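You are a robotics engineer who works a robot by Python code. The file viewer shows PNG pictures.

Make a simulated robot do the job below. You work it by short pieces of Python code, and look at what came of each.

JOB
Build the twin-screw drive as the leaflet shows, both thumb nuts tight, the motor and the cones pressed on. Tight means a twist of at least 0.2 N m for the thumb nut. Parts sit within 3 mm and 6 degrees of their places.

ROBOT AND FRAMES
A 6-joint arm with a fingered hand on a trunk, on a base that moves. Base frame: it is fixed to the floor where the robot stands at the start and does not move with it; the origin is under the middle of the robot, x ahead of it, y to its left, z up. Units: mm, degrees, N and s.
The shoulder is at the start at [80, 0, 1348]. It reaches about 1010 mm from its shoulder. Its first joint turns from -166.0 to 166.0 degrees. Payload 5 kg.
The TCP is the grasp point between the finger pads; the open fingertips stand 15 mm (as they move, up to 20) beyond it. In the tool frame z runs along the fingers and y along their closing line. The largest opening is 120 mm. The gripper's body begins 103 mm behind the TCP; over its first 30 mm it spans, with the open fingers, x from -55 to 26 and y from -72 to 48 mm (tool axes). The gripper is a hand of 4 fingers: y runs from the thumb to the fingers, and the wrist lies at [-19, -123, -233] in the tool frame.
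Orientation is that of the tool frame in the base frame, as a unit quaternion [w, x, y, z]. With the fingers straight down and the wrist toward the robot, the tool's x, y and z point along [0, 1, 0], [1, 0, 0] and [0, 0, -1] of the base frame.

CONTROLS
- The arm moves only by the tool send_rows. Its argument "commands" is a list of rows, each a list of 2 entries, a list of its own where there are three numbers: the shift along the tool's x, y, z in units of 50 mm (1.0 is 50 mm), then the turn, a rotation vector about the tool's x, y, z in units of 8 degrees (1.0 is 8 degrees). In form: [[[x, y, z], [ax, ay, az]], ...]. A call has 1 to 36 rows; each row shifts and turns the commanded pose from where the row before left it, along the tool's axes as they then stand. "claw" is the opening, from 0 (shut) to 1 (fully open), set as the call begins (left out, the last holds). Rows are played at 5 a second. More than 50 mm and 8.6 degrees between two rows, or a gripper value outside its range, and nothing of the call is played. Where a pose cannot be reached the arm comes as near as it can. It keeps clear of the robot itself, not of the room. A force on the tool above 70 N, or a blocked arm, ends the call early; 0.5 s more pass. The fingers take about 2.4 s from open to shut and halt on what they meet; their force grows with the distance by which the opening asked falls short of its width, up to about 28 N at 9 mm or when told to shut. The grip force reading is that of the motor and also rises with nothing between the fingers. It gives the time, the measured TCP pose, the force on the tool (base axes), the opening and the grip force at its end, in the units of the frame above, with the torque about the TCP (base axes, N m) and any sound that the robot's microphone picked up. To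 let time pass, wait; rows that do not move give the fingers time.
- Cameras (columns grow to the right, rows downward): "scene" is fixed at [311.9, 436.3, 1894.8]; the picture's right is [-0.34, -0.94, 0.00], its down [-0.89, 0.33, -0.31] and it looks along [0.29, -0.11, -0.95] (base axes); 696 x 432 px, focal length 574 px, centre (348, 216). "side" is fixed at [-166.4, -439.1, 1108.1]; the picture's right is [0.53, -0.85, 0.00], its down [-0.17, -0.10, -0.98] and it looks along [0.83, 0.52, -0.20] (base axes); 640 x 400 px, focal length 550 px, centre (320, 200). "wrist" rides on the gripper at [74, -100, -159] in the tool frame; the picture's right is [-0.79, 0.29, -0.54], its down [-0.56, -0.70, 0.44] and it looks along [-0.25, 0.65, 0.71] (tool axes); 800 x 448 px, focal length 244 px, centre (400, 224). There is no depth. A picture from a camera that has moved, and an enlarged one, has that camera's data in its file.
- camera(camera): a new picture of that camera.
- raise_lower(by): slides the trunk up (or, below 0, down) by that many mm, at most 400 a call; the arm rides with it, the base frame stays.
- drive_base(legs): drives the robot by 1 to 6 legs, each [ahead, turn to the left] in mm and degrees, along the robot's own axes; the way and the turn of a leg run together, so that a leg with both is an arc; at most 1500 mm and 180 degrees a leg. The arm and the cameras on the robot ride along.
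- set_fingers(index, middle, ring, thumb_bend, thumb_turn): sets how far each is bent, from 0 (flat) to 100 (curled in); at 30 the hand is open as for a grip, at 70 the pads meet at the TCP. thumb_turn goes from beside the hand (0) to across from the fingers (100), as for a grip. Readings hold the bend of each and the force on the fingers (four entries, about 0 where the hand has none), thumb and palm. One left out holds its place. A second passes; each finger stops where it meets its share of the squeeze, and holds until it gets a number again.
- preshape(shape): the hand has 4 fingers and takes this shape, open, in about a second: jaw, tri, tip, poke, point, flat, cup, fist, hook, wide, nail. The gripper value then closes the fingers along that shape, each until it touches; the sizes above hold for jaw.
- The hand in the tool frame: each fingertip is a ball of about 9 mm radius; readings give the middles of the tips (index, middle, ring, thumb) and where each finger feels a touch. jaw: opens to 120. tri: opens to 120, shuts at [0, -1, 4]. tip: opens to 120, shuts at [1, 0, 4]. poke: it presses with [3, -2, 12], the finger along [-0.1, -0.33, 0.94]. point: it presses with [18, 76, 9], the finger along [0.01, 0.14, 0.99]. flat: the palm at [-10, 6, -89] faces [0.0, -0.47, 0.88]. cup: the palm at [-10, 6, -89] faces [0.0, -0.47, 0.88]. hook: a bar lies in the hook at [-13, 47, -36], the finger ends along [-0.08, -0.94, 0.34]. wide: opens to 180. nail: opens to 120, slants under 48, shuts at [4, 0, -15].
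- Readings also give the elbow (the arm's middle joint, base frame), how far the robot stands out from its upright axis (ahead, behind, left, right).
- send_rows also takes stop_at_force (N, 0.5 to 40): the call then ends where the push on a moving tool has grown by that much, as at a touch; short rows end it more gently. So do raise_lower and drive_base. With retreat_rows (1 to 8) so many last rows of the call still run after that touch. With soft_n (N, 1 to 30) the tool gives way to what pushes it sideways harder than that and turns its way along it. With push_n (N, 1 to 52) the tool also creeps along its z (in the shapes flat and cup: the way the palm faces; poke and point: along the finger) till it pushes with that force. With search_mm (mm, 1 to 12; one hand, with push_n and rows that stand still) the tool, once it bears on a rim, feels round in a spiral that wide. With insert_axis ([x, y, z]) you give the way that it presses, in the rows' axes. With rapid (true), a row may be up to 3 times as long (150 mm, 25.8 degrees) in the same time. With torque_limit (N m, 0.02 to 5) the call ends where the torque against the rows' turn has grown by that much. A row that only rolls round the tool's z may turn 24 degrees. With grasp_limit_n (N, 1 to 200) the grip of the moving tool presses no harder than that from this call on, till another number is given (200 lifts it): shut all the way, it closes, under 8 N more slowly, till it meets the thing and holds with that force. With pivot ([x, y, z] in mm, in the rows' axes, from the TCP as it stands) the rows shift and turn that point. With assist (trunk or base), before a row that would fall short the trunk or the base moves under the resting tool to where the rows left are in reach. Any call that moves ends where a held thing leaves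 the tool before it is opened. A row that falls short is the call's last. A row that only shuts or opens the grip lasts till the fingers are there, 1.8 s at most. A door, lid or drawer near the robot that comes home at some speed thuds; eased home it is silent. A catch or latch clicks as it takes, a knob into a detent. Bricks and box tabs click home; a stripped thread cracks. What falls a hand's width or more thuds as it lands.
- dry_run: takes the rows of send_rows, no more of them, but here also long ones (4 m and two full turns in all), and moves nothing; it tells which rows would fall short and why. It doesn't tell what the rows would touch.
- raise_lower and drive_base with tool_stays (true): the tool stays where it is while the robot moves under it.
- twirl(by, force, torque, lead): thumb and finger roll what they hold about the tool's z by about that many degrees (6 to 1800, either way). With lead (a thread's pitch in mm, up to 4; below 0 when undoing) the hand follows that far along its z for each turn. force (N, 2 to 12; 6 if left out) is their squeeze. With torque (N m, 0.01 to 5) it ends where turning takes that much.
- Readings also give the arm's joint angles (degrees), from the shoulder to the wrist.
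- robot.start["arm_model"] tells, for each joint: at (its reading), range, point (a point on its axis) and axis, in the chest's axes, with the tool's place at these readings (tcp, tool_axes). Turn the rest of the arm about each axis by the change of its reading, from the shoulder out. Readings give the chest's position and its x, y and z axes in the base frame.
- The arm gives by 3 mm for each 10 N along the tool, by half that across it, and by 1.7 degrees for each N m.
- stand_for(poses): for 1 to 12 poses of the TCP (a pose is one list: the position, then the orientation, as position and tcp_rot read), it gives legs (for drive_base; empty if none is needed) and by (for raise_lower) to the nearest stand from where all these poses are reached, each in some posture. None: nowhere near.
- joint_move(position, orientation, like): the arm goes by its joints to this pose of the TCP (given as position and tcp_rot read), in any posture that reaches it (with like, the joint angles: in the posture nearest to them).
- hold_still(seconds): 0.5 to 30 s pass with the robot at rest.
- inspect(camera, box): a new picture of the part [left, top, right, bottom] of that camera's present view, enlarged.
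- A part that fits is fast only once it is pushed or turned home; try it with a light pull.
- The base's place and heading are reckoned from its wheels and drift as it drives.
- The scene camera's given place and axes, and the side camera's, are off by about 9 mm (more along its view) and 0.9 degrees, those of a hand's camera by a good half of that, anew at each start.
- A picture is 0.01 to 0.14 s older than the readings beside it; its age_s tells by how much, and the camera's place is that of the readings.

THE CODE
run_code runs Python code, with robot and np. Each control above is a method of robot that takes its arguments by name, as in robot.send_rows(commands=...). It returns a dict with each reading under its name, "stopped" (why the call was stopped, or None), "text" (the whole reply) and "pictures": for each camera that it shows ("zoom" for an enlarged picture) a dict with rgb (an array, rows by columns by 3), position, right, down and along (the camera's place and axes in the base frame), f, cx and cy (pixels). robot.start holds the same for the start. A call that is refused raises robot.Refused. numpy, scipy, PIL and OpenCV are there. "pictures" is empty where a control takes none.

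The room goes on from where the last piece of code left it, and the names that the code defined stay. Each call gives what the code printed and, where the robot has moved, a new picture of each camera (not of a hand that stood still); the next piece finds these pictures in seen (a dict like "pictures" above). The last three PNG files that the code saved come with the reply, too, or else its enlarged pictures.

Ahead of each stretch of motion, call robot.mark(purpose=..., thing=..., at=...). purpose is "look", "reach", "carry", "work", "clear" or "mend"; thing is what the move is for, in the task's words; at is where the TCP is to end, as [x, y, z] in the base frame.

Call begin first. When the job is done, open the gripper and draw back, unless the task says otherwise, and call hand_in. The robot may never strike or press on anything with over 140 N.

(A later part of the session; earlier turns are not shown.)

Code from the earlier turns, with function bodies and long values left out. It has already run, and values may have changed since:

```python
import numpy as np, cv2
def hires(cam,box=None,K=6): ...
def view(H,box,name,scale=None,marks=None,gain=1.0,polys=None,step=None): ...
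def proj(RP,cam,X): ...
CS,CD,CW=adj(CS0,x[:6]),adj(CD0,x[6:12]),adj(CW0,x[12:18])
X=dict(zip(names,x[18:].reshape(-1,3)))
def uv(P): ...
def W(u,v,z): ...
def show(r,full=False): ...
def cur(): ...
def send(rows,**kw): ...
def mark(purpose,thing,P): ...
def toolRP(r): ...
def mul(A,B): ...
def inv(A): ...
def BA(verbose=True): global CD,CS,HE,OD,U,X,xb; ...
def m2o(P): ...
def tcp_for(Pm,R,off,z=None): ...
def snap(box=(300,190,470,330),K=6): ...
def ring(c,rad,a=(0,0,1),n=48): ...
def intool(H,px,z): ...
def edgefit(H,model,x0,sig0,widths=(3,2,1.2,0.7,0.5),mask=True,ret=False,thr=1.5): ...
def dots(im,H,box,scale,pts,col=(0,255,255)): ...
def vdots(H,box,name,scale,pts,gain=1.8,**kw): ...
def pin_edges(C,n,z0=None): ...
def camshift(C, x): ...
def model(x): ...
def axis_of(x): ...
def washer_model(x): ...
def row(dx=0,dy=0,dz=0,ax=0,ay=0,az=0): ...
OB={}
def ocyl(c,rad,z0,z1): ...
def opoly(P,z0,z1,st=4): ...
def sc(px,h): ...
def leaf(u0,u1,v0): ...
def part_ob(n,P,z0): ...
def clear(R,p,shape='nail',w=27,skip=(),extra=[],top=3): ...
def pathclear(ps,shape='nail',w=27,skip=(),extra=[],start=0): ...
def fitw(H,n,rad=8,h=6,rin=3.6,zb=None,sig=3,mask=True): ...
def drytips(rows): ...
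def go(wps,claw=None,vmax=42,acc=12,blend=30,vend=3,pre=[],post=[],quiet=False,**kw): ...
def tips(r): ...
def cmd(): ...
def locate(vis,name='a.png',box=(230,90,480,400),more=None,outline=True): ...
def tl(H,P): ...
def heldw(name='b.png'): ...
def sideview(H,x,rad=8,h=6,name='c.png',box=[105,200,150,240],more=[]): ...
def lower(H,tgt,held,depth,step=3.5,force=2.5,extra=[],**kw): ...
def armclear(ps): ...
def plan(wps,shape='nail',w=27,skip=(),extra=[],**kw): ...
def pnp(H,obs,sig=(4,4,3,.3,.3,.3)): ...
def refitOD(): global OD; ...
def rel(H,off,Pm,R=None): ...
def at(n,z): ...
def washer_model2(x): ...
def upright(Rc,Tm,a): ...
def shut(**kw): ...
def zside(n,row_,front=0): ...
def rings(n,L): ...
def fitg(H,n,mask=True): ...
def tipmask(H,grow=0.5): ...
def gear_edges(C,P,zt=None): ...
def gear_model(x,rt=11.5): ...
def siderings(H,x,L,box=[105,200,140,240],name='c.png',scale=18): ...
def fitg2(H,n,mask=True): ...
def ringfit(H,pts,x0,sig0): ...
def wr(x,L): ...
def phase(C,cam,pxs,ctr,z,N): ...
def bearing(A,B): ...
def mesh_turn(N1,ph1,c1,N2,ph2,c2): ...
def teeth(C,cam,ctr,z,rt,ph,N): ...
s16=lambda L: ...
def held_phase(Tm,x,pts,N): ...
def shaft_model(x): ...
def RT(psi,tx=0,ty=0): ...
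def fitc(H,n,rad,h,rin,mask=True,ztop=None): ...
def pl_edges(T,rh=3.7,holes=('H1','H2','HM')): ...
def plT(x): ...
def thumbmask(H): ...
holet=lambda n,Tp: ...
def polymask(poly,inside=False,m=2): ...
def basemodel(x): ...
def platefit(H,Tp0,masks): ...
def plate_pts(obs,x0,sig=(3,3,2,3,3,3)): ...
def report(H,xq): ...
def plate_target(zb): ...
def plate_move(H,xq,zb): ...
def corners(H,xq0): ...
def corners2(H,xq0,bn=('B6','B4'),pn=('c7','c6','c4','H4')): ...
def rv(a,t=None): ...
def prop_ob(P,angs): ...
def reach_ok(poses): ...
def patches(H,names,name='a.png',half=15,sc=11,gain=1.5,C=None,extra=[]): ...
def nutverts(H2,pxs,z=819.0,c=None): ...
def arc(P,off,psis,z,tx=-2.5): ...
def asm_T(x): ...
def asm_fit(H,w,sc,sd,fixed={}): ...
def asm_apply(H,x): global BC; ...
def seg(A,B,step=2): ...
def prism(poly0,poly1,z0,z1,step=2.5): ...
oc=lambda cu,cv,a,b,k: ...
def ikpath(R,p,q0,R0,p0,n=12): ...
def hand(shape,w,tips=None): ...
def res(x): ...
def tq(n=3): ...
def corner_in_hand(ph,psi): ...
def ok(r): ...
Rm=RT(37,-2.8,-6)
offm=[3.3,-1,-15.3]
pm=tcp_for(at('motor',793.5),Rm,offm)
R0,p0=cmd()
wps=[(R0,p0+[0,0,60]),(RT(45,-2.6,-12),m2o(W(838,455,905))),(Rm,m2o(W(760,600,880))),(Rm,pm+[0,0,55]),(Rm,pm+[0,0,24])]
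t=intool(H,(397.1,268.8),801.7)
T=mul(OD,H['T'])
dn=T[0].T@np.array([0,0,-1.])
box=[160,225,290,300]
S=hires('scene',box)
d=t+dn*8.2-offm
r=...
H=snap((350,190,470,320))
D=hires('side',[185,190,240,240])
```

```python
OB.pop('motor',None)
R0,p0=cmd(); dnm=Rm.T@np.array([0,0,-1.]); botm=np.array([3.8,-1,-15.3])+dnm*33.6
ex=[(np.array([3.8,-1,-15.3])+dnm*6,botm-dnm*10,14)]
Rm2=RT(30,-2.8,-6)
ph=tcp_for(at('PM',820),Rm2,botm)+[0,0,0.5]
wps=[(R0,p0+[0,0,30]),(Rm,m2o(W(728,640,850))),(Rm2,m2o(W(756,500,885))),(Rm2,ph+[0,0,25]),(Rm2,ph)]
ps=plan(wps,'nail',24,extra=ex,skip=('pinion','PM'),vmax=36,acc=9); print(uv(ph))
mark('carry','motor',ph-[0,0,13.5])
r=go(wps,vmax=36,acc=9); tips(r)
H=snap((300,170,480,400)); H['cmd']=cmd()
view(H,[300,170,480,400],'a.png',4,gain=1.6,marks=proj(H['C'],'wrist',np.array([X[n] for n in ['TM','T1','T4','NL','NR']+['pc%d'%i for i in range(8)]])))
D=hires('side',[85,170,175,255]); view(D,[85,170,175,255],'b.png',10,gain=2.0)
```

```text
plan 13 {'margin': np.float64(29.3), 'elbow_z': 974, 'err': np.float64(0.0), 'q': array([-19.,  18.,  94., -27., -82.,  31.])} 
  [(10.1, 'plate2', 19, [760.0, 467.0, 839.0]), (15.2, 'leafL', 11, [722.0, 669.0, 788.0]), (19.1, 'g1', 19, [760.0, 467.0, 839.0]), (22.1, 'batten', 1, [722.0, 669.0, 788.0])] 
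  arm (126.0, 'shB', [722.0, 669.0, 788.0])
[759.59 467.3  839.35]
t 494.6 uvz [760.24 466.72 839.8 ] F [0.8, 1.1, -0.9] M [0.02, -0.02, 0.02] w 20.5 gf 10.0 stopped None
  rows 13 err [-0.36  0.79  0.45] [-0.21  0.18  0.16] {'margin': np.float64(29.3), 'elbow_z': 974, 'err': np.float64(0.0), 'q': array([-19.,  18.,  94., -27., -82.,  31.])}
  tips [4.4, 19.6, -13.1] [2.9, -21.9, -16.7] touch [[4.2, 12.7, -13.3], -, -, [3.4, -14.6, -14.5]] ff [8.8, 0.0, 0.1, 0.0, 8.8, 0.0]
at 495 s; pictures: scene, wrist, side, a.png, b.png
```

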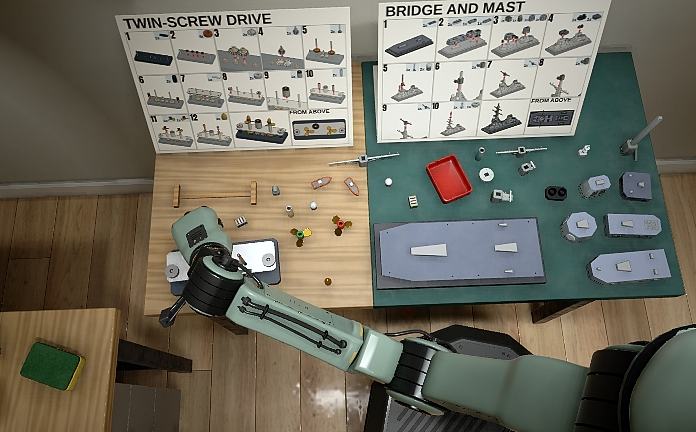

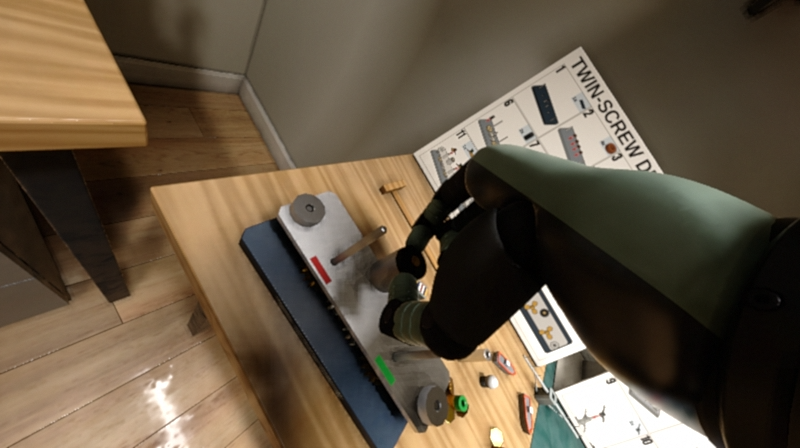

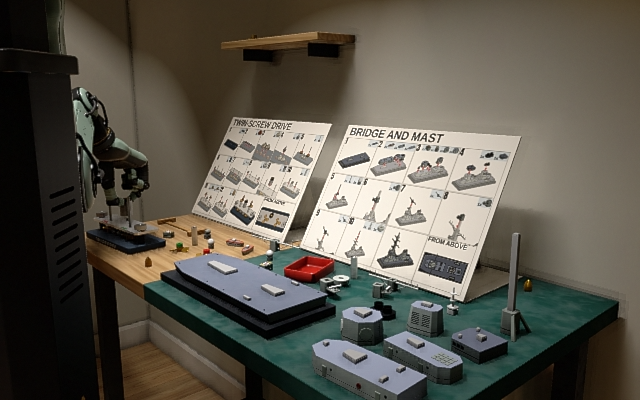

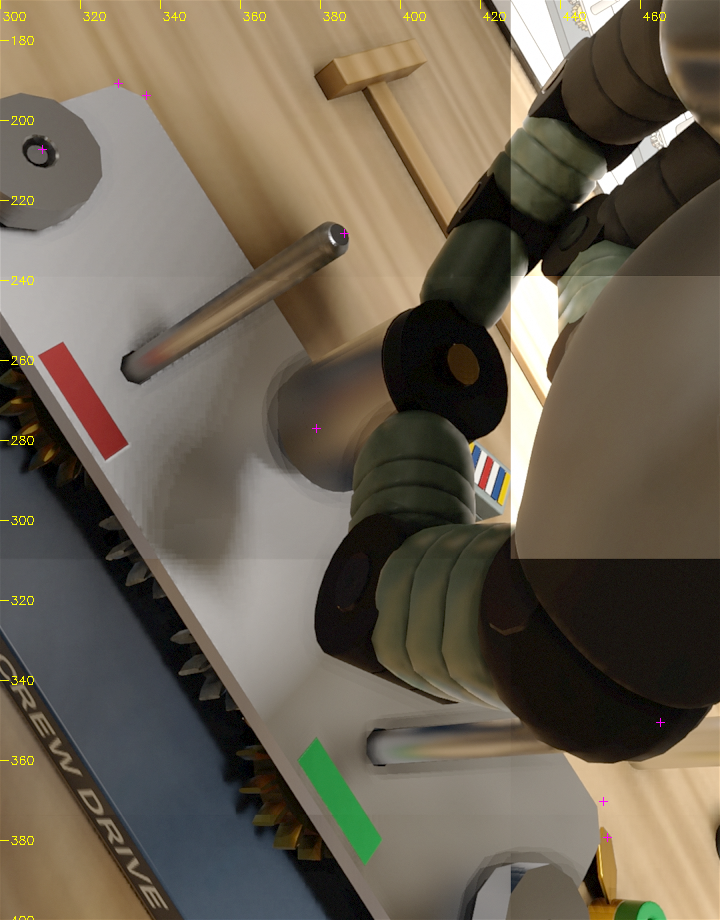

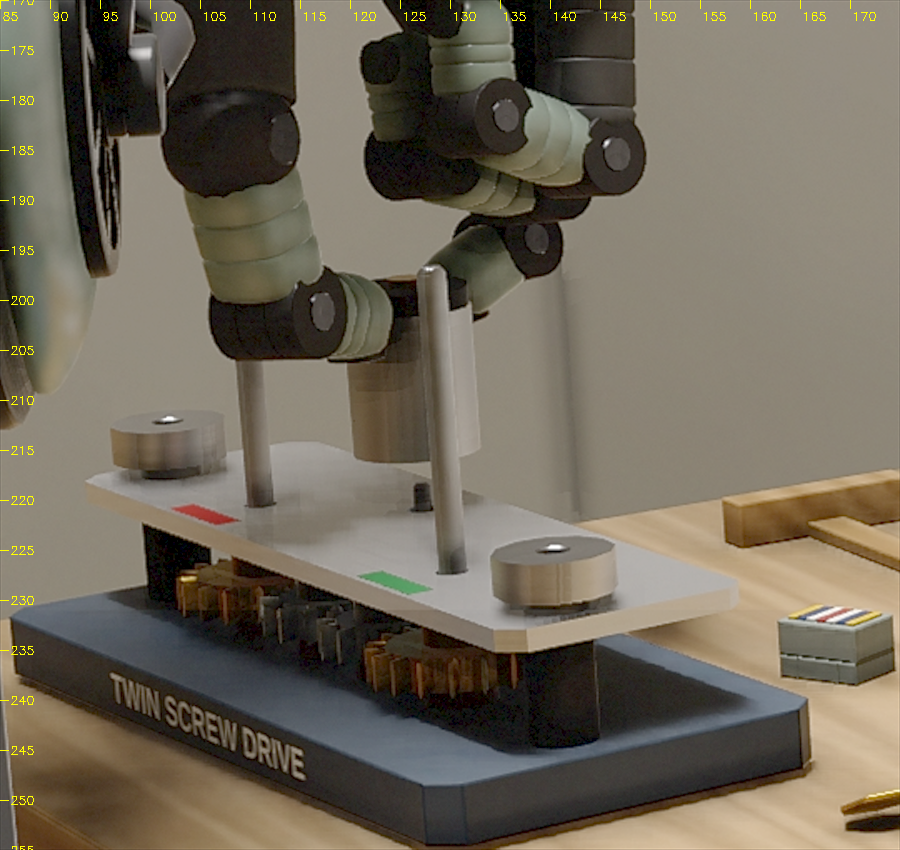

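```python
H=snap((230,180,480,448)); H['cmd']=cmd()
nm=['NL','NR','T1','T4']+['pc%d'%i for i in range(8)]+['B%d'%i for i in range(8)]
pp=proj(H['C'],'wrist',np.array([X[n] for n in nm]))
for n,p in zip(nm,pp): print(n,p.round(1),uv(X[n]).round(1))
vis=[n for n,p in zip(nm,pp) if 235<p[0]<475 and 185<p[1]<440]
patches(H,vis,'a.png',half=12,sc=12,gain=1.8)
view(H,[360,235,435,300],'b.png',13,gain=2.2)
D=hires('side',[112,192,140,226]); view(D,[112,192,140,226],'c.png',26,gain=2.0,polys=[proj(CD,'side',ring(at('PM',z),q)) for q,z in ((2,812.7),(3.2,806.5))])
```

```text
NL [310.7 207.4] [842.7 430.3 819. ]
NR [438.6 404.4] [659.3 446.3 819. ]
T1 [386.2 228.4] [796.9 434.4 875.4]
T4 [465.1 350.6] [705.3 442.4 875.4]
pc0 [336.7 194. ] [853.2 469.6 806.5]
pc1 [450.9 370.4] [655.9 486.8 806.5]
pc2 [451.8 379.3] [650.5 482.3 806.5]
pc3 [427.9 431.1] [646.3 434.4 806.5]
pc4 [421.3 432.2] [650.9 429.  806.5]
pc5 [279.7 214.5] [848.1 411.8 806.5]
pc6 [282.1 206.9] [853.5 416.3 806.5]
pc7 [329.7 190.9] [857.7 464.2 806.5]
B0 [332.8 203. ] [855.6 483.3 777. ]
B1 [435.6 362.1] [654.9 500.4 777. ]
B2 [436.2 371.3] [648.4 495.1 777. ]
B3 [392.3 452.2] [642.  415.6 777. ]
B4 [384.2 453.9] [647.2 409.4 777. ]
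B5 [243.9 238.2] [847.3 392.2 777. ]
B6 [246.8 228.4] [854.3 397.2 777. ]
B7 [325.1 199.7] [861.3 476.7 777. ]
at 495 s; pictures: scene, wrist, side, a.png, b.png, c.png
```

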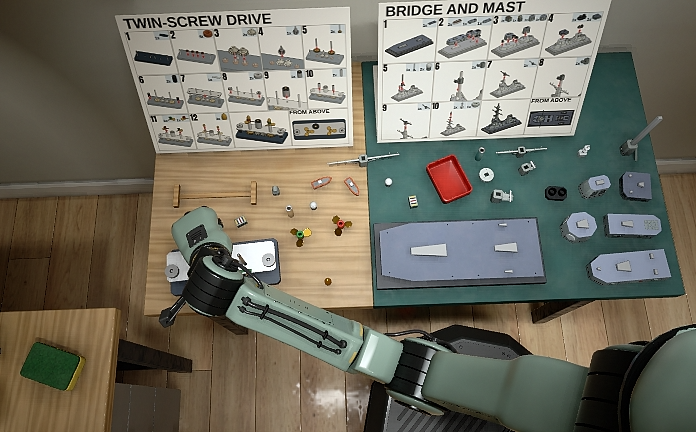

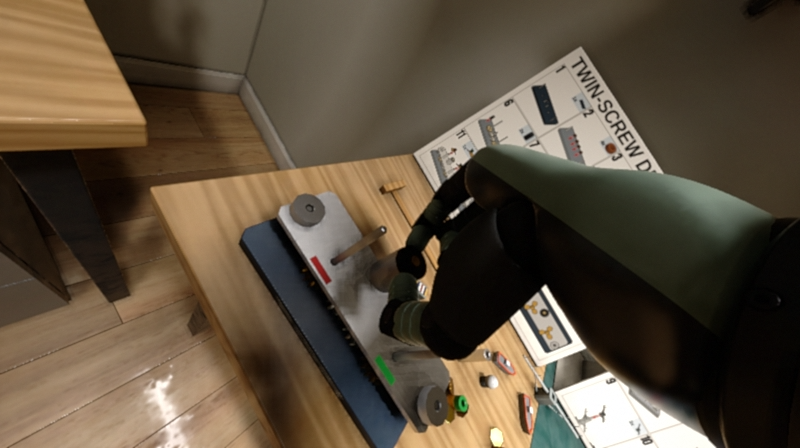

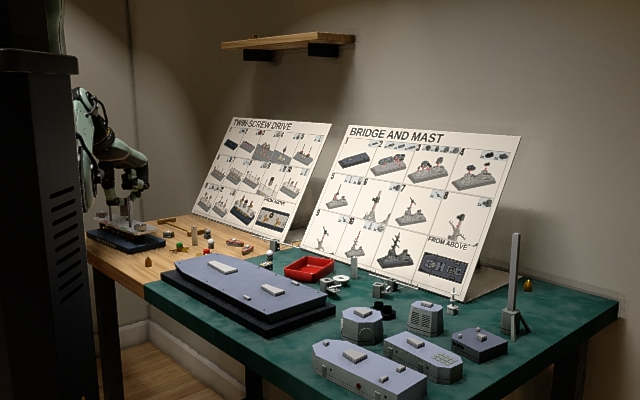

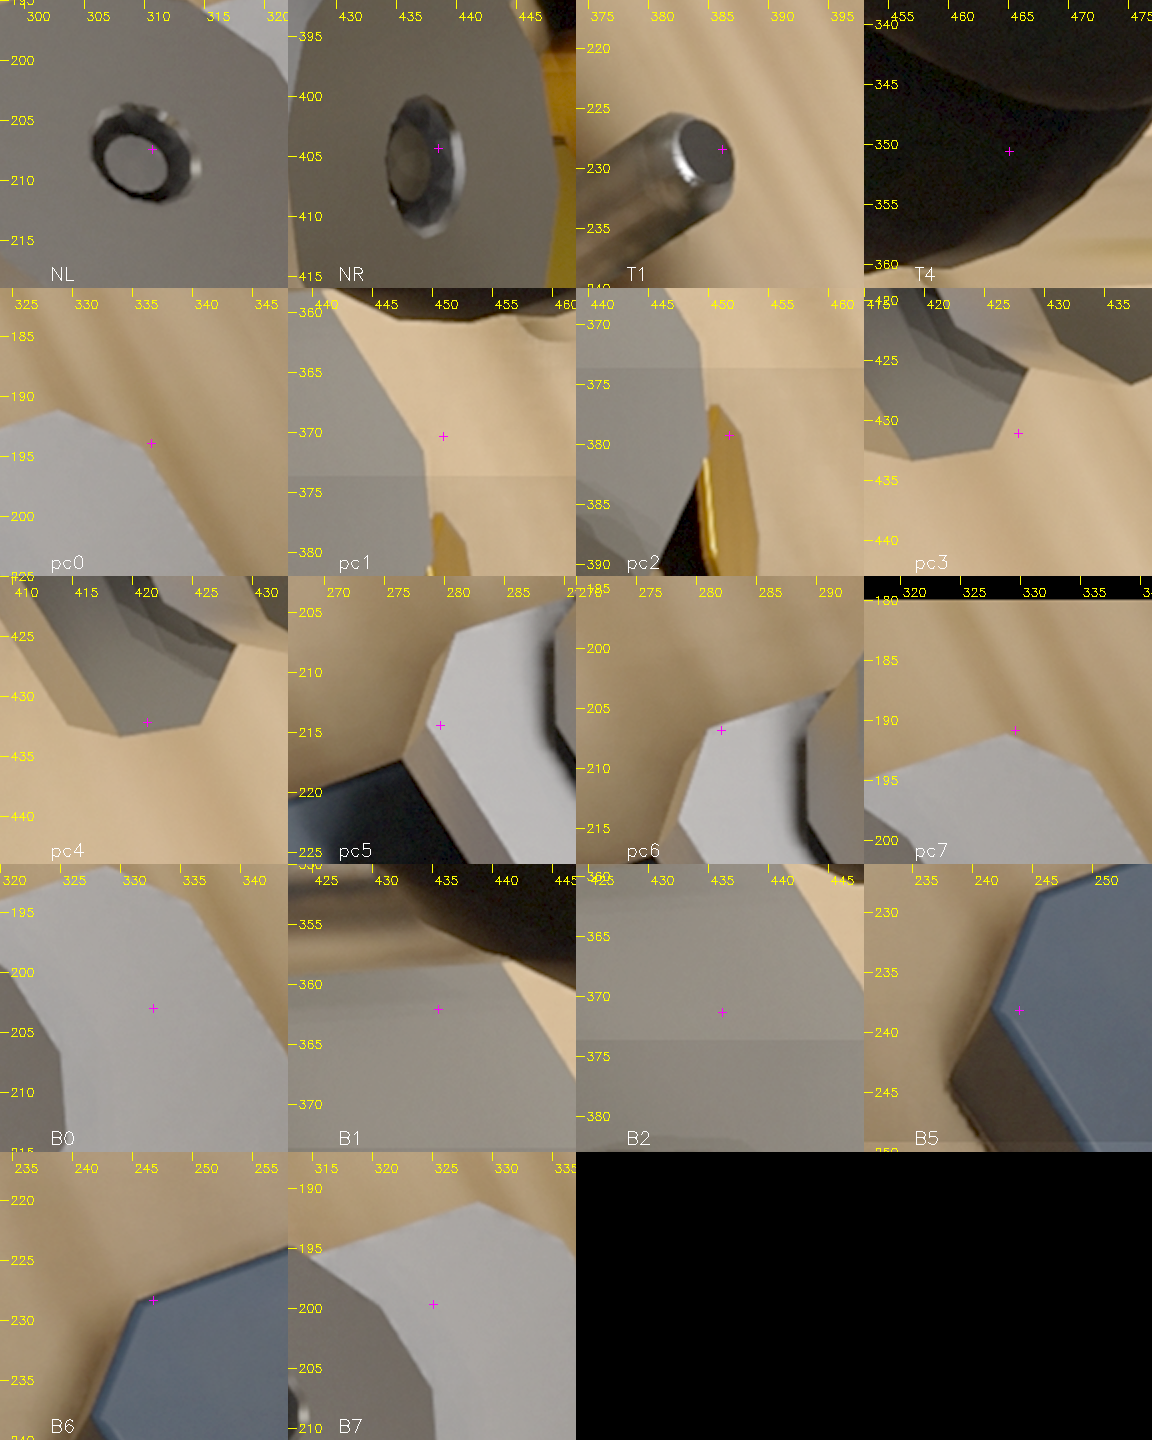

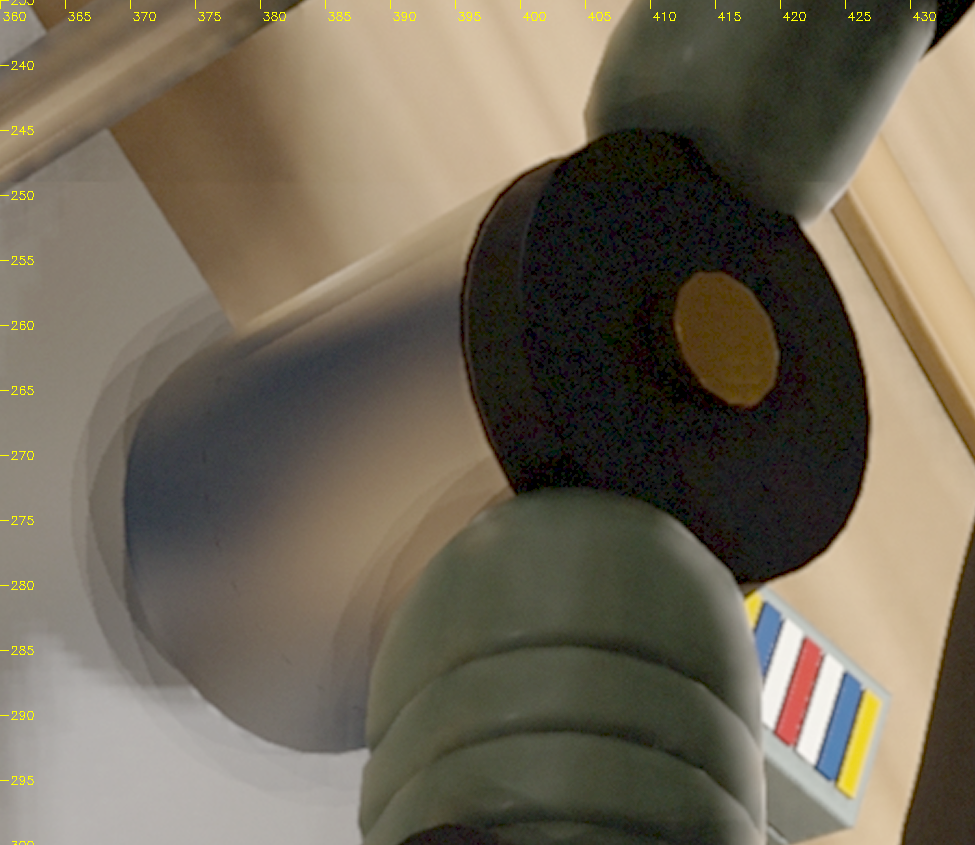

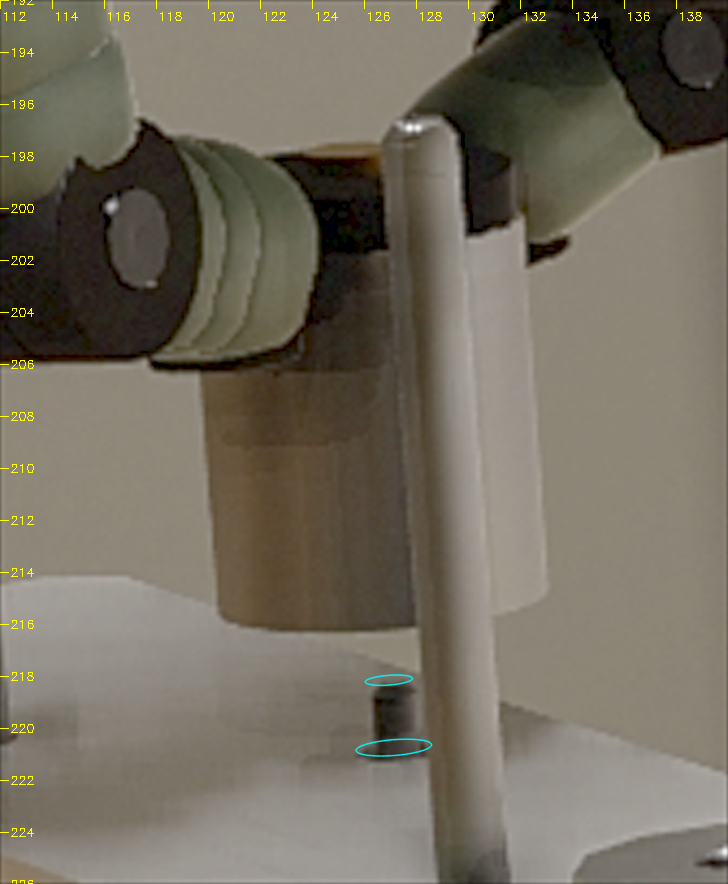

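```python
pnp(H,{'pc0':(336.05,194.3),'pc1':(449.2,371.55),'pc3':(425.75,432.35),'pc4':(419.05,433.4),'pc5':(278.6,214.4),'pc6':(280.95,206.8),'pc7':(329.1,191.15),'B5':(241.75,238.2),'B6':(245.1,228.4)})
print('T1 pred',proj(H['C2'],'wrist',np.array([X['T1']])))
so=np.array([0.1,0.25])
pts=[('wrist',0,41,[(416.2,260.9)],0.3),
('wrist',14,0,[(369.5,273),(370,268.5),(372.5,264.8),(370.3,281),(375,287.7),(380,291.7),(385,292.9)],0.25),
('wrist',14,35,[(395.4,258),(395.8,265),(398,271),(397,251.5)],0.5),
('wrist',13.4,39.8,[(426.8,268),(425.5,258),(424.5,276),(420,279.7)],0.4),
('side',0,0,[np.array([126.72,214.9])-so],0.12),('side',0,35,[np.array([125.75,200.4])-so],0.25)]
a0=-dnm; x0=list(botm)+[np.degrees(np.arctan2(a0[0],-a0[2])),np.degrees(np.arctan2(a0[1],-a0[2]))]
xm=ringfit(H,pts,x0,np.array([3,3,3,4,4]))
a=axis_of(xm); T=H['Tm']; print('bottom',uv(T[1]+T[0]@xm[:3]),'top',uv(T[1]+T[0]@(xm[:3]+a*40)),'pin',uv(X['TM']),'tilt',np.degrees(np.arccos((T[0]@a)[2])))
L=[(14,0),(14,35),(13.4,39.8),(4,41)]
view(H,[360,235,435,300],'b.png',13,gain=2.2,polys=[proj(HE,'wrist',ring(xm[:3]+a*z,q,a)) for q,z in L])
D=siderings(H,xm,L,box=[112,192,140,226],scale=26)
```

```text
pnp [ 1.04 -0.03  0.53 -0.5  -0.13  0.09] [-0.2 -0.1 -0.1 -0.1 -0.   0.1  0.1  0.1 -0.1  0.1 -0.   0.1 -0.3 -0.1  0.5 -0.1  0.1 -0.1]
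T1 pred [[385.63 229.63]]
  x [ 7.03 -3.4  18.14 -4.85  2.22] sd [0.18 0.19 0.34 0.45 0.49] res [-2.8  0.6 -0.4  0.8 -1.4  1.6 -0.7  0.2 -0.  -0.2  0.5  0.7  0.  -1.7 -0.3 -0.8  1.  -0.1  1.6 -2.5 -0.3]
bottom [766.72 460.58 820.74] top [767.67 459.68 860.72] pin [767.08 460.96 812.7 ] tilt 1.8738423517063898
at 495 s; pictures: b.png, c.png
```

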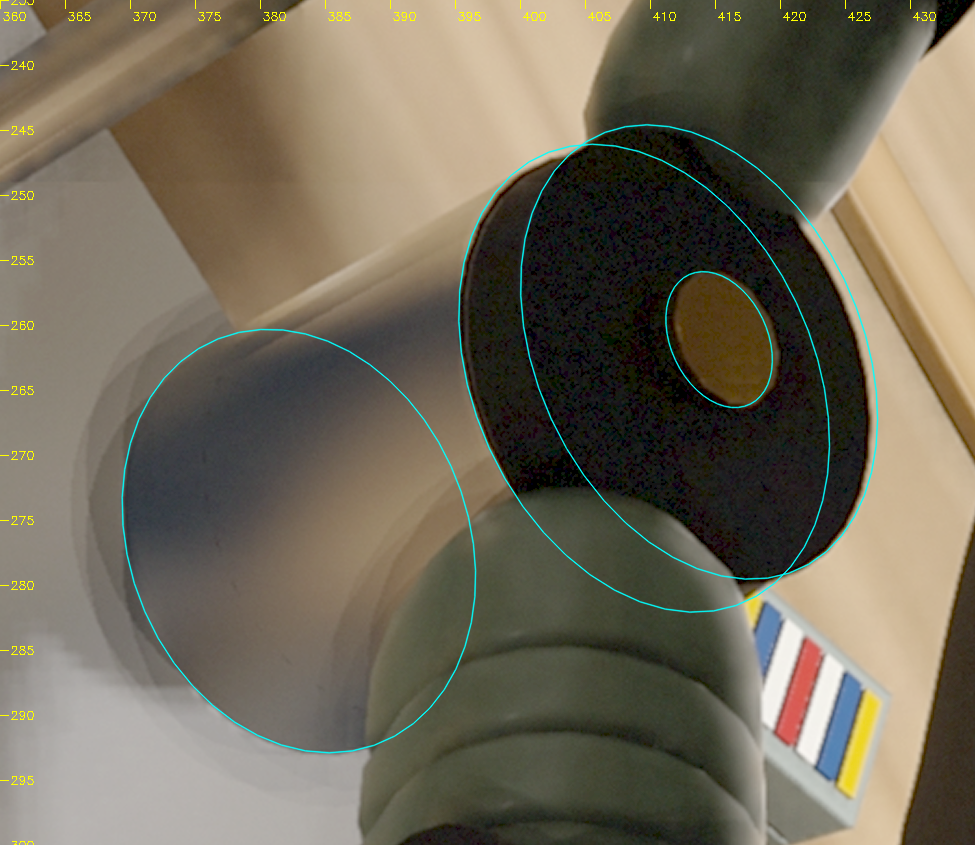

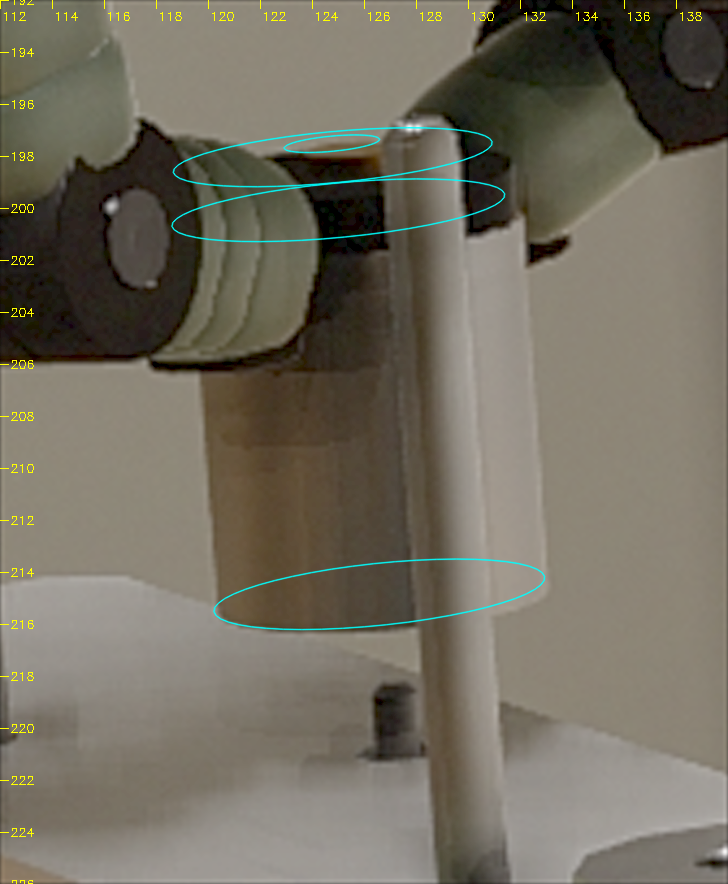

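```python
pts=[('wrist',0,40.3,[(416.0,260.9)],0.3),
('wrist',13.9,0,[(369.5,273),(370,268.5),(372.5,264.8),(370.3,281),(375,287.7),(380,291.7),(385,292.9)],0.3),
('wrist',13.9,34,[(395.4,258),(395.8,265),(398,271),(397,251.5)],0.8),
('wrist',13.2,39,[(426.8,268),(425.5,258),(424.5,276),(420,279.7)],0.6),
('side',0,0,[np.array([126.72,214.9])-so],0.06),('side',0,34,[np.array([125.65,200.6])-so],0.08)]
xm=ringfit(H,pts,x0,np.array([3,3,3,4,4]))
a=axis_of(xm); T=H['Tm']; print('bottom',uv(T[1]+T[0]@xm[:3]),'top',uv(T[1]+T[0]@(xm[:3]+a*40)),'pin',uv(X['TM']),'tilt',np.degrees(np.arccos((T[0]@a)[2])))
print('pinch in tool',xm[:3]+a*32.5, cur()[1]-cmd()[1])
```

```text
x [ 7.02 -3.58 17.97 -5.84  3.56] sd [0.19 0.2  0.19 0.45 0.51] res [-0.8  0.4  0.9  1.7 -0.3  2.6  0.4  0.7  0.1  0.5  1.   1.1  0.5 -0.7  0.4 -0.2  1.3 -1.2  2.4 -1.2  0.5]
bottom [766.64 460.41 820.9 ] top [767.47 460.66 860.89] pin [767.08 460.96 812.7 ] tilt 1.2378753244280687
pinch in tool [  3.72  -1.58 -14.3 ] [-0.47  1.37  0.04]
at 495 s; pictures: scene, wrist, side
```

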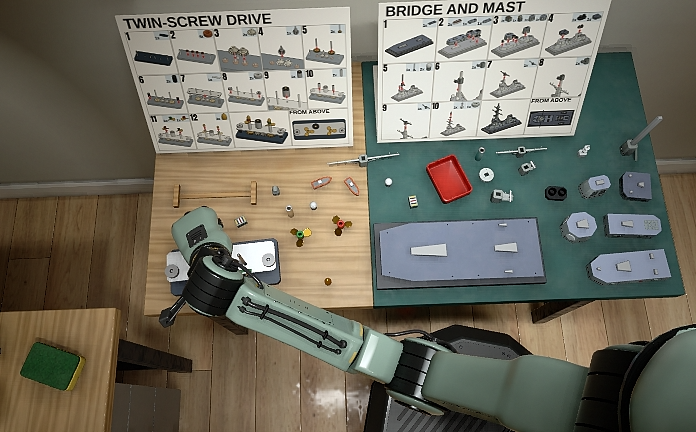

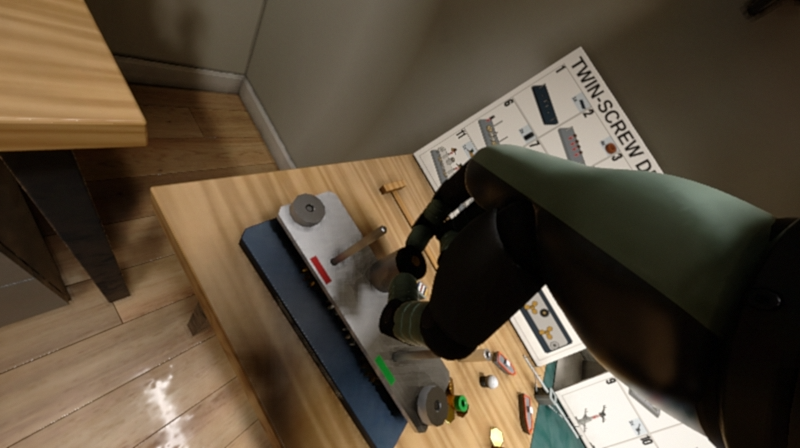

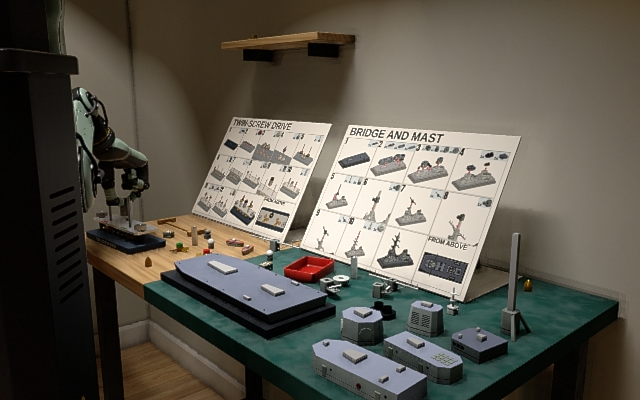

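```python
def track(H):
    """hand pose in map now, from the registered picture H and the change of the readings"""
    T0=toolRP(H['r']); T1=cur(); return mul(H['Tm'],mul(inv(T0),T1))
def lower2(H,tgt,held,depth,stop_gap=2.5,step=2.5,force=3,**kw):
    held=np.array(held[:3],float)
    T=track(H); dn=T[0].T@np.array([0,0,-1.]); d=T[0].T@(tgt-T[1])-held; gap=d@dn; lat=d-dn*gap
    lag=cur()[0].T@(cur()[1]-cmd()[1]); lag-=dn*(lag@dn)
    m=lat+0.6*lag+dn*(gap-stop_gap); n=max(1,int(np.ceil((gap-stop_gap)/4)))
    r=send([row(*(m/n))]*n,stop_at_force=force); 
    T=track(H); d=T[0].T@(tgt-T[1])-held; gap=d@dn; lat=d-dn*gap; print('  now off',lat.round(2),'gap',round(gap,1),r['stopped'])
    if r['stopped']: show(r); return r
    L=gap+depth; n=int(np.ceil(L/step)); rows=[row(*(lat+dn*min(1,gap/3)))]+[row(*(dn*(L-min(1,gap/3))/n))]*n
    r=send(rows,stop_at_force=force,**kw); show(r); tips(r)
    T=track(H); d=T[0].T@(tgt-T[1])-held; gap=d@dn; print('  end off',(d-dn*gap).round(2),'depth',round(-gap,1)); return r
r=lower2(H,X['TM'],xm,6.5)
print(r['text'][:400])
D=hires('side',[112,192,140,226]); view(D,[112,192,140,226],'c.png',26,gain=2.0,polys=[proj(CD,'side',ring(at('PM',z),q))+so for q,z in ((14,806.5),(14,840.5))])
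H2=snap((340,230,440,310)); view(H2,[340,230,440,310],'b.png',10,gain=2.2)
```

```text
now off [ 0.61  1.41 -0.01] gap 2.8 None
t 497.2 uvz [761.46 466.97 826.4 ] F [-3.1, -2.6, 1.7] M [0.02, -0.04, 0.01] w 20.7 gf 10.0 stopped stopped in row 5: the force on the tool changed by as much as was asked; the commanded pose now lies on the row's line, as far along as the tool got
  tips [4.2, 18.3, -14.7] [3.1, -21.5, -15.2] touch [[3.0, 12.8, -13.3], -, -, [3.4, -14.8, -14.3]] ff [8.8, 0.0, 0.1, 0.0, 11.8, 0.1]
  end off [-0.73 -0.19  0.08] depth 5.2
time: 497.2
position: [673.2, 587.1, 826.4]
tcp_rot: [0.056, 0.623, 0.78, -0.015]
ft_force: [-3.1, -2.6, 1.7]
moment: [0.02, -0.04, 0.01]
grip_width: 20.7
finger_force: 10.0
shape: nail
bend: [72.0, 100.0, 100.0, 48.0, 100.0]
finger forces: [8.8, 0.0, 0.1, 0.0, 11.8, 0.1]
fingertips: [[4.2, 18.3, -14.7], [-10.4, -2.1, -68.7], [-32.5, -5.3, -78.4], [3.1, -21.5, -15.2]]
touch: [[3.0, 12.8, -13.3], -
at 497 s; pictures: scene, wrist, side, c.png, b.png
```

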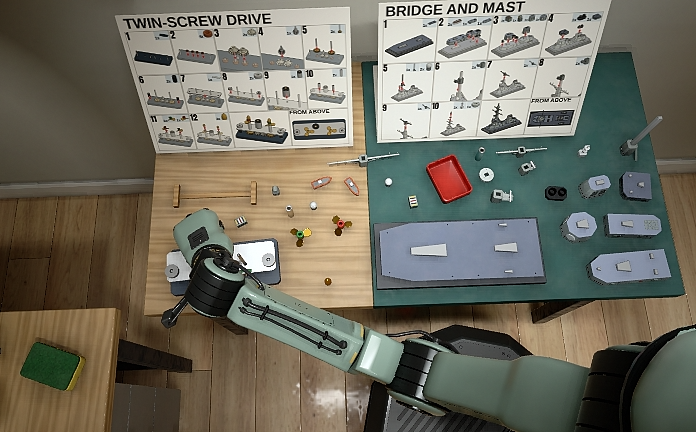

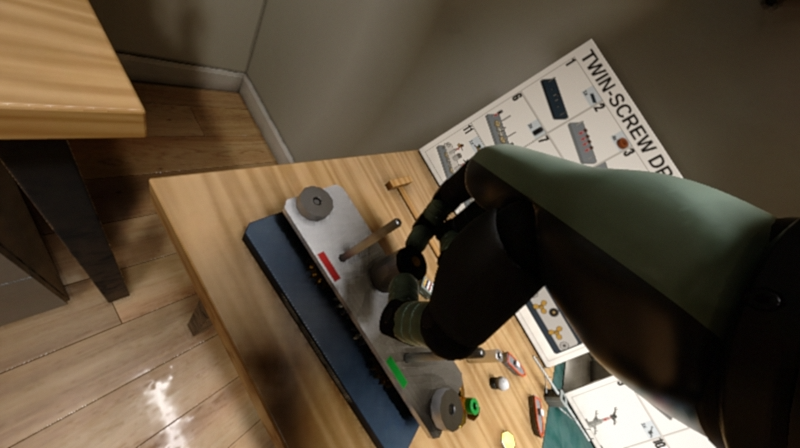

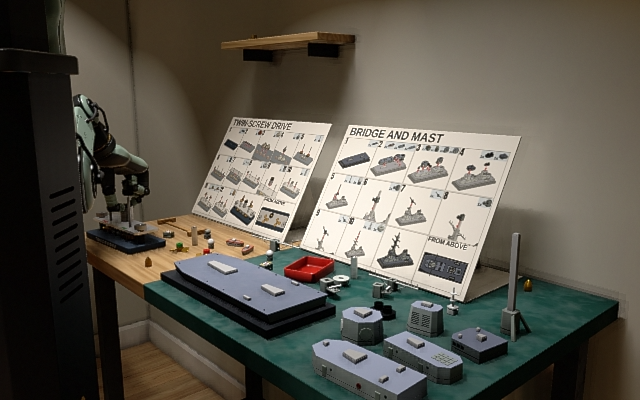

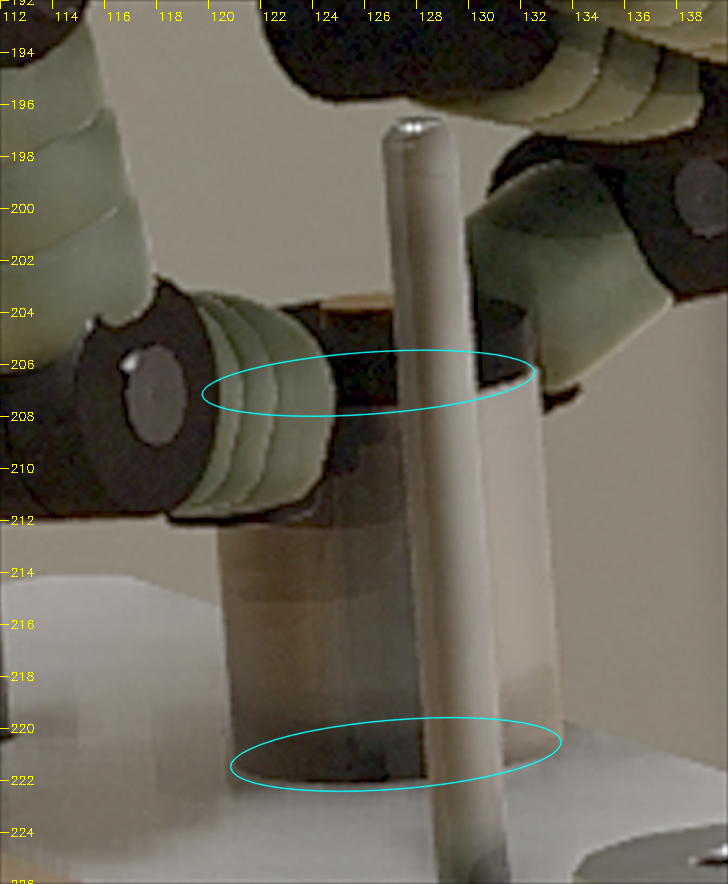

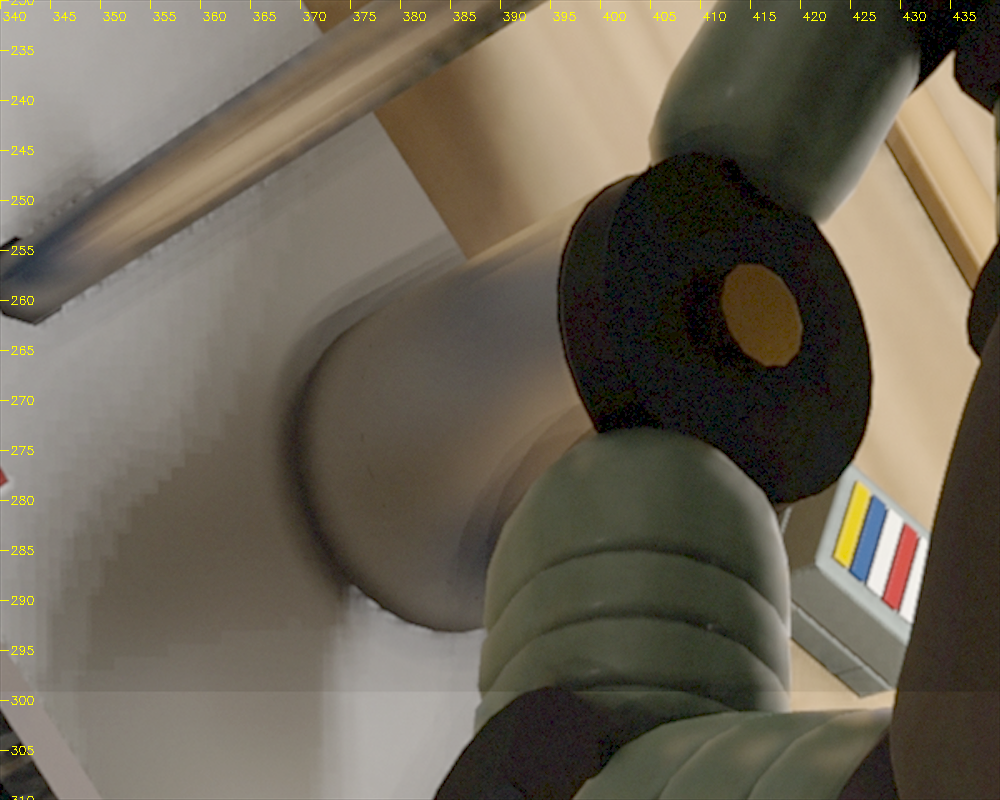

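```python
mark('work','motor',cur()[1]-[0,0,2])
T=track(H); dn=T[0].T@np.array([0,0,-1.])
r=send([row(-0.5,-0.7,0)]+[row(*(dn*1.4))]*7,stop_at_force=13,grasp_limit_n=16,claw=0); show(r); tips(r); print(r['text'][-500:]); print([ (k,r[k]) for k in r if 'sound' in k or 'hear' in k])
T=track(H); print(uv(T[1]+T[0]@xm[:3]))
D=hires('side',[112,192,140,226]); view(D,[112,192,140,226],'c.png',26,gain=2.0,polys=[proj(CD,'side',ring(at('PM',z),q))+so for q,z in ((14,806.5),(14,840.5))])
H2=snap((340,230,440,310)); view(H2,[340,230,440,310],'b.png',10,gain=2.2)
```

```text
t 499.3 uvz [761.21 466.83 825.9 ] F [-1.1, -1.4, 3.4] M [0.07, -0.03, -0.04] w 21.3 gf 16.1 stopped stopped in row 8: the force on the tool changed by as much as was asked; the commanded pose now lies on the row's line, as far along as the tool got
  tips [4.2, 18.3, -14.7] [3.9, -22.2, -16.3] touch [[3.1, 12.4, -12.1], -, -, [2.7, -15.1, -13.4]] ff [13.9, 0.1, 0.1, 0.0, 15.5, 0.0]
2.2]
elbow: [325.6, 306.3, 972.5]
joints allow a turn about the tool's z of: [100.0, -150.0]
trunk travel left (down, up): [-628.0, 212.0]
robot x, y, heading: [154.5, 149.2, 29.9]
stands out: [743.0, 296.0, 338.0, 338.0]
chest position: [149.1, 145.7, 1349.0]
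chest axes: [[0.8665, 0.4992, 0.0008], [-0.4992, 0.8665, 0.0003], [-0.0006, -0.0006, 1.0]]
stopped in row 8: the force on the tool changed by as much as was asked; the commanded pose now lies on the row's line, as far along as the tool got
[]
[767.68 460.67 807.01]
at 499 s; pictures: scene, wrist, side, c.png, b.png
```

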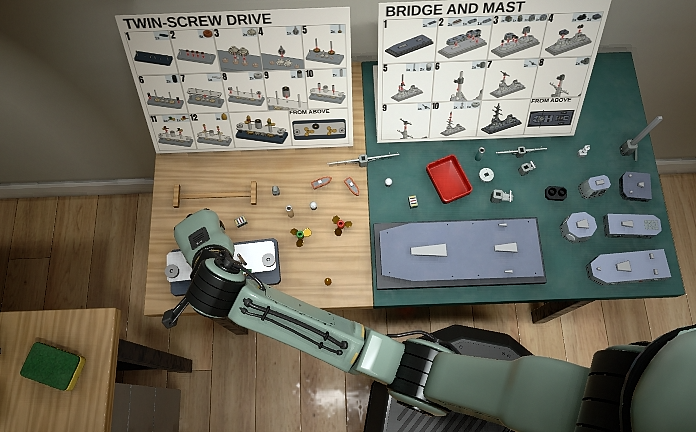

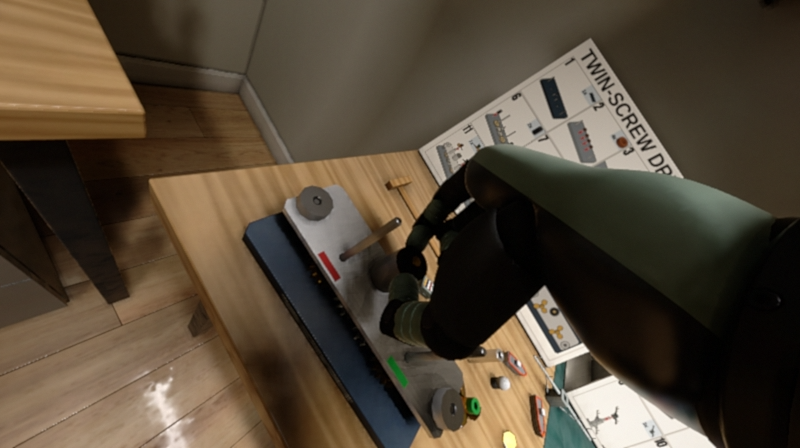

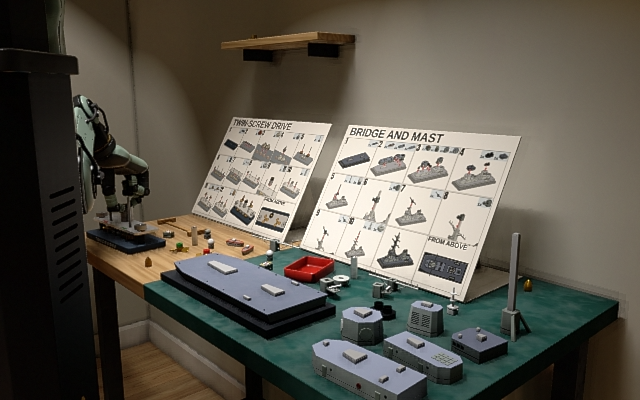

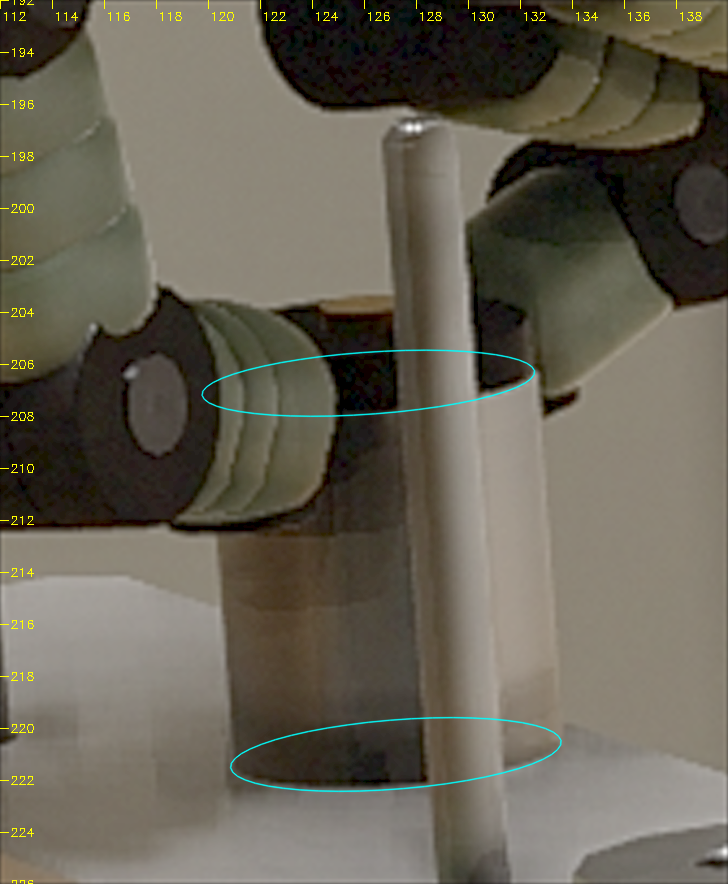

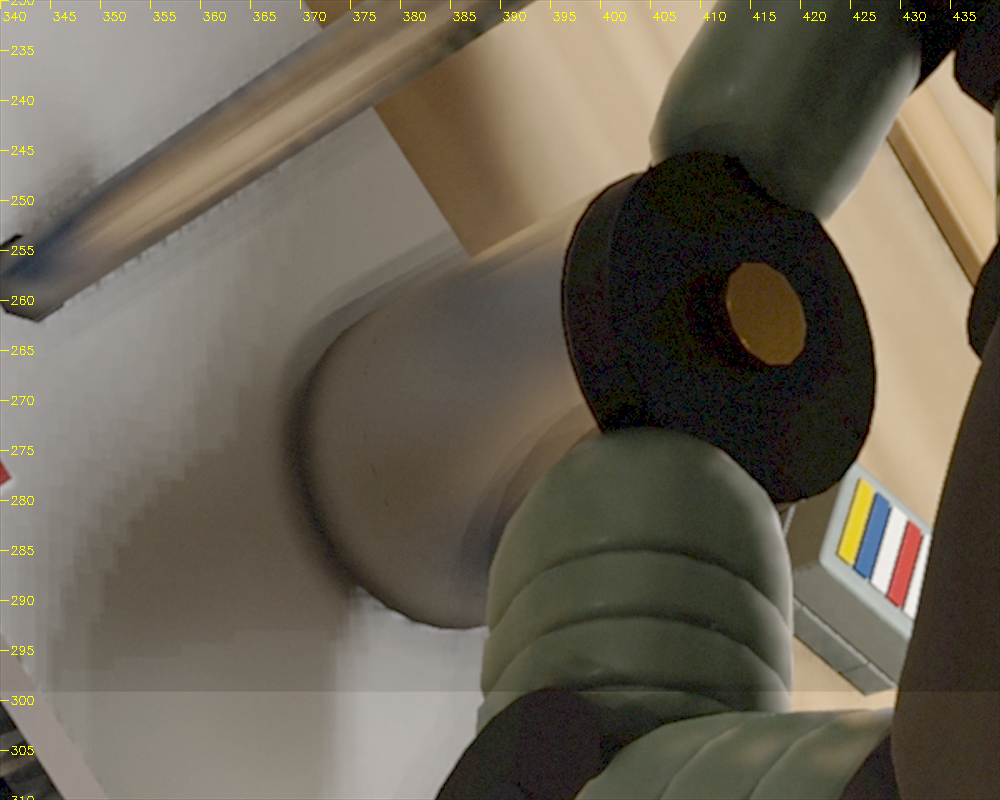

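```python
print(r['text'][:700]); print(r.keys())
r=send([row(*(-dn*1.2))]*4,stop_at_force=7); show(r); tips(r); print(r['text'][-250:])
T=track(H); print(uv(T[1]+T[0]@xm[:3]))
D=hires('side',[112,192,140,226]); view(D,[112,192,140,226],'c.png',26,gain=2.0,polys=[proj(CD,'side',ring(at('PM',z),q))+so for q,z in ((14,806.5),(14,840.5))])
```

```text
time: 499.3
position: [673.0, 586.9, 825.9]
tcp_rot: [0.056, 0.624, 0.78, -0.012]
ft_force: [-1.1, -1.4, 3.4]
moment: [0.07, -0.03, -0.04]
grip_width: 21.3
finger_force: 16.1
shape: nail
bend: [72.0, 100.0, 100.0, 48.0, 100.0]
finger forces: [13.9, 0.1, 0.1, 0.0, 15.5, 0.0]
fingertips: [[4.2, 18.3, -14.7], [-10.4, -2.1, -68.7], [-32.5, -5.3, -78.4], [3.9, -22.2, -16.3]]
touch: [[3.1, 12.4, -12.1], -, -, [2.7, -15.1, -13.4]]
joint angles: [-19.4, 17.8, 0.0, 92.2, -27.1, -79.9, 32.2]
elbow: [325.6, 306.3, 972.5]
joints allow a turn about the tool's z of: [100.0, -150.0]
trunk travel left (down, up): [-628.0, 212.0]
robot x, y, heading: [154.5, 149.2, 29.9]
stands out: [743.0, 296.0, 338.0, 338
dict_keys(['stopped', 'text', 'time', 'position', 'tcp_rot', 'ft_force', 'moment', 'grip_width', 'finger_force', 'shape', 'bend', 'finger forces', 'fingertips', 'touch', 'joint angles', 'elbow', "joints allow a turn about the tool's z of", 'trunk travel left (down, up)', 'robot x, y, heading', 'stands out', 'chest position', 'chest axes', 'stopped in row 8', 'pictures'])
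t 500.4 uvz [760.76 467.4  827.1 ] F [-1.3, -0.7, -4.4] M [-0.02, -0.05, 0.02] w 20.0 gf 16.3 stopped None
  tips [3.8, 19.1, -14.6] [2.4, -22.9, -16.0] touch [[3.3, 11.4, -12.2], -, -, [3.4, -15.2, -13.8]] ff [11.3, 0.0, 0.0, 0.0, 12.2, 0.1]
avel left (down, up): [-628.0, 212.0]
robot x, y, heading: [154.5, 149.2, 29.9]
stands out: [743.0, 296.0, 338.0, 338.0]
chest position: [151.1, 146.9, 1348.3]
chest axes: [[0.8665, 0.4992, -0.0006], [-0.4992, 0.8665, -0.0001], [0.0005, 0.0004, 1.0]]
[767.21 461.22 808.21]
at 500 s; pictures: scene, wrist, side, c.png
```

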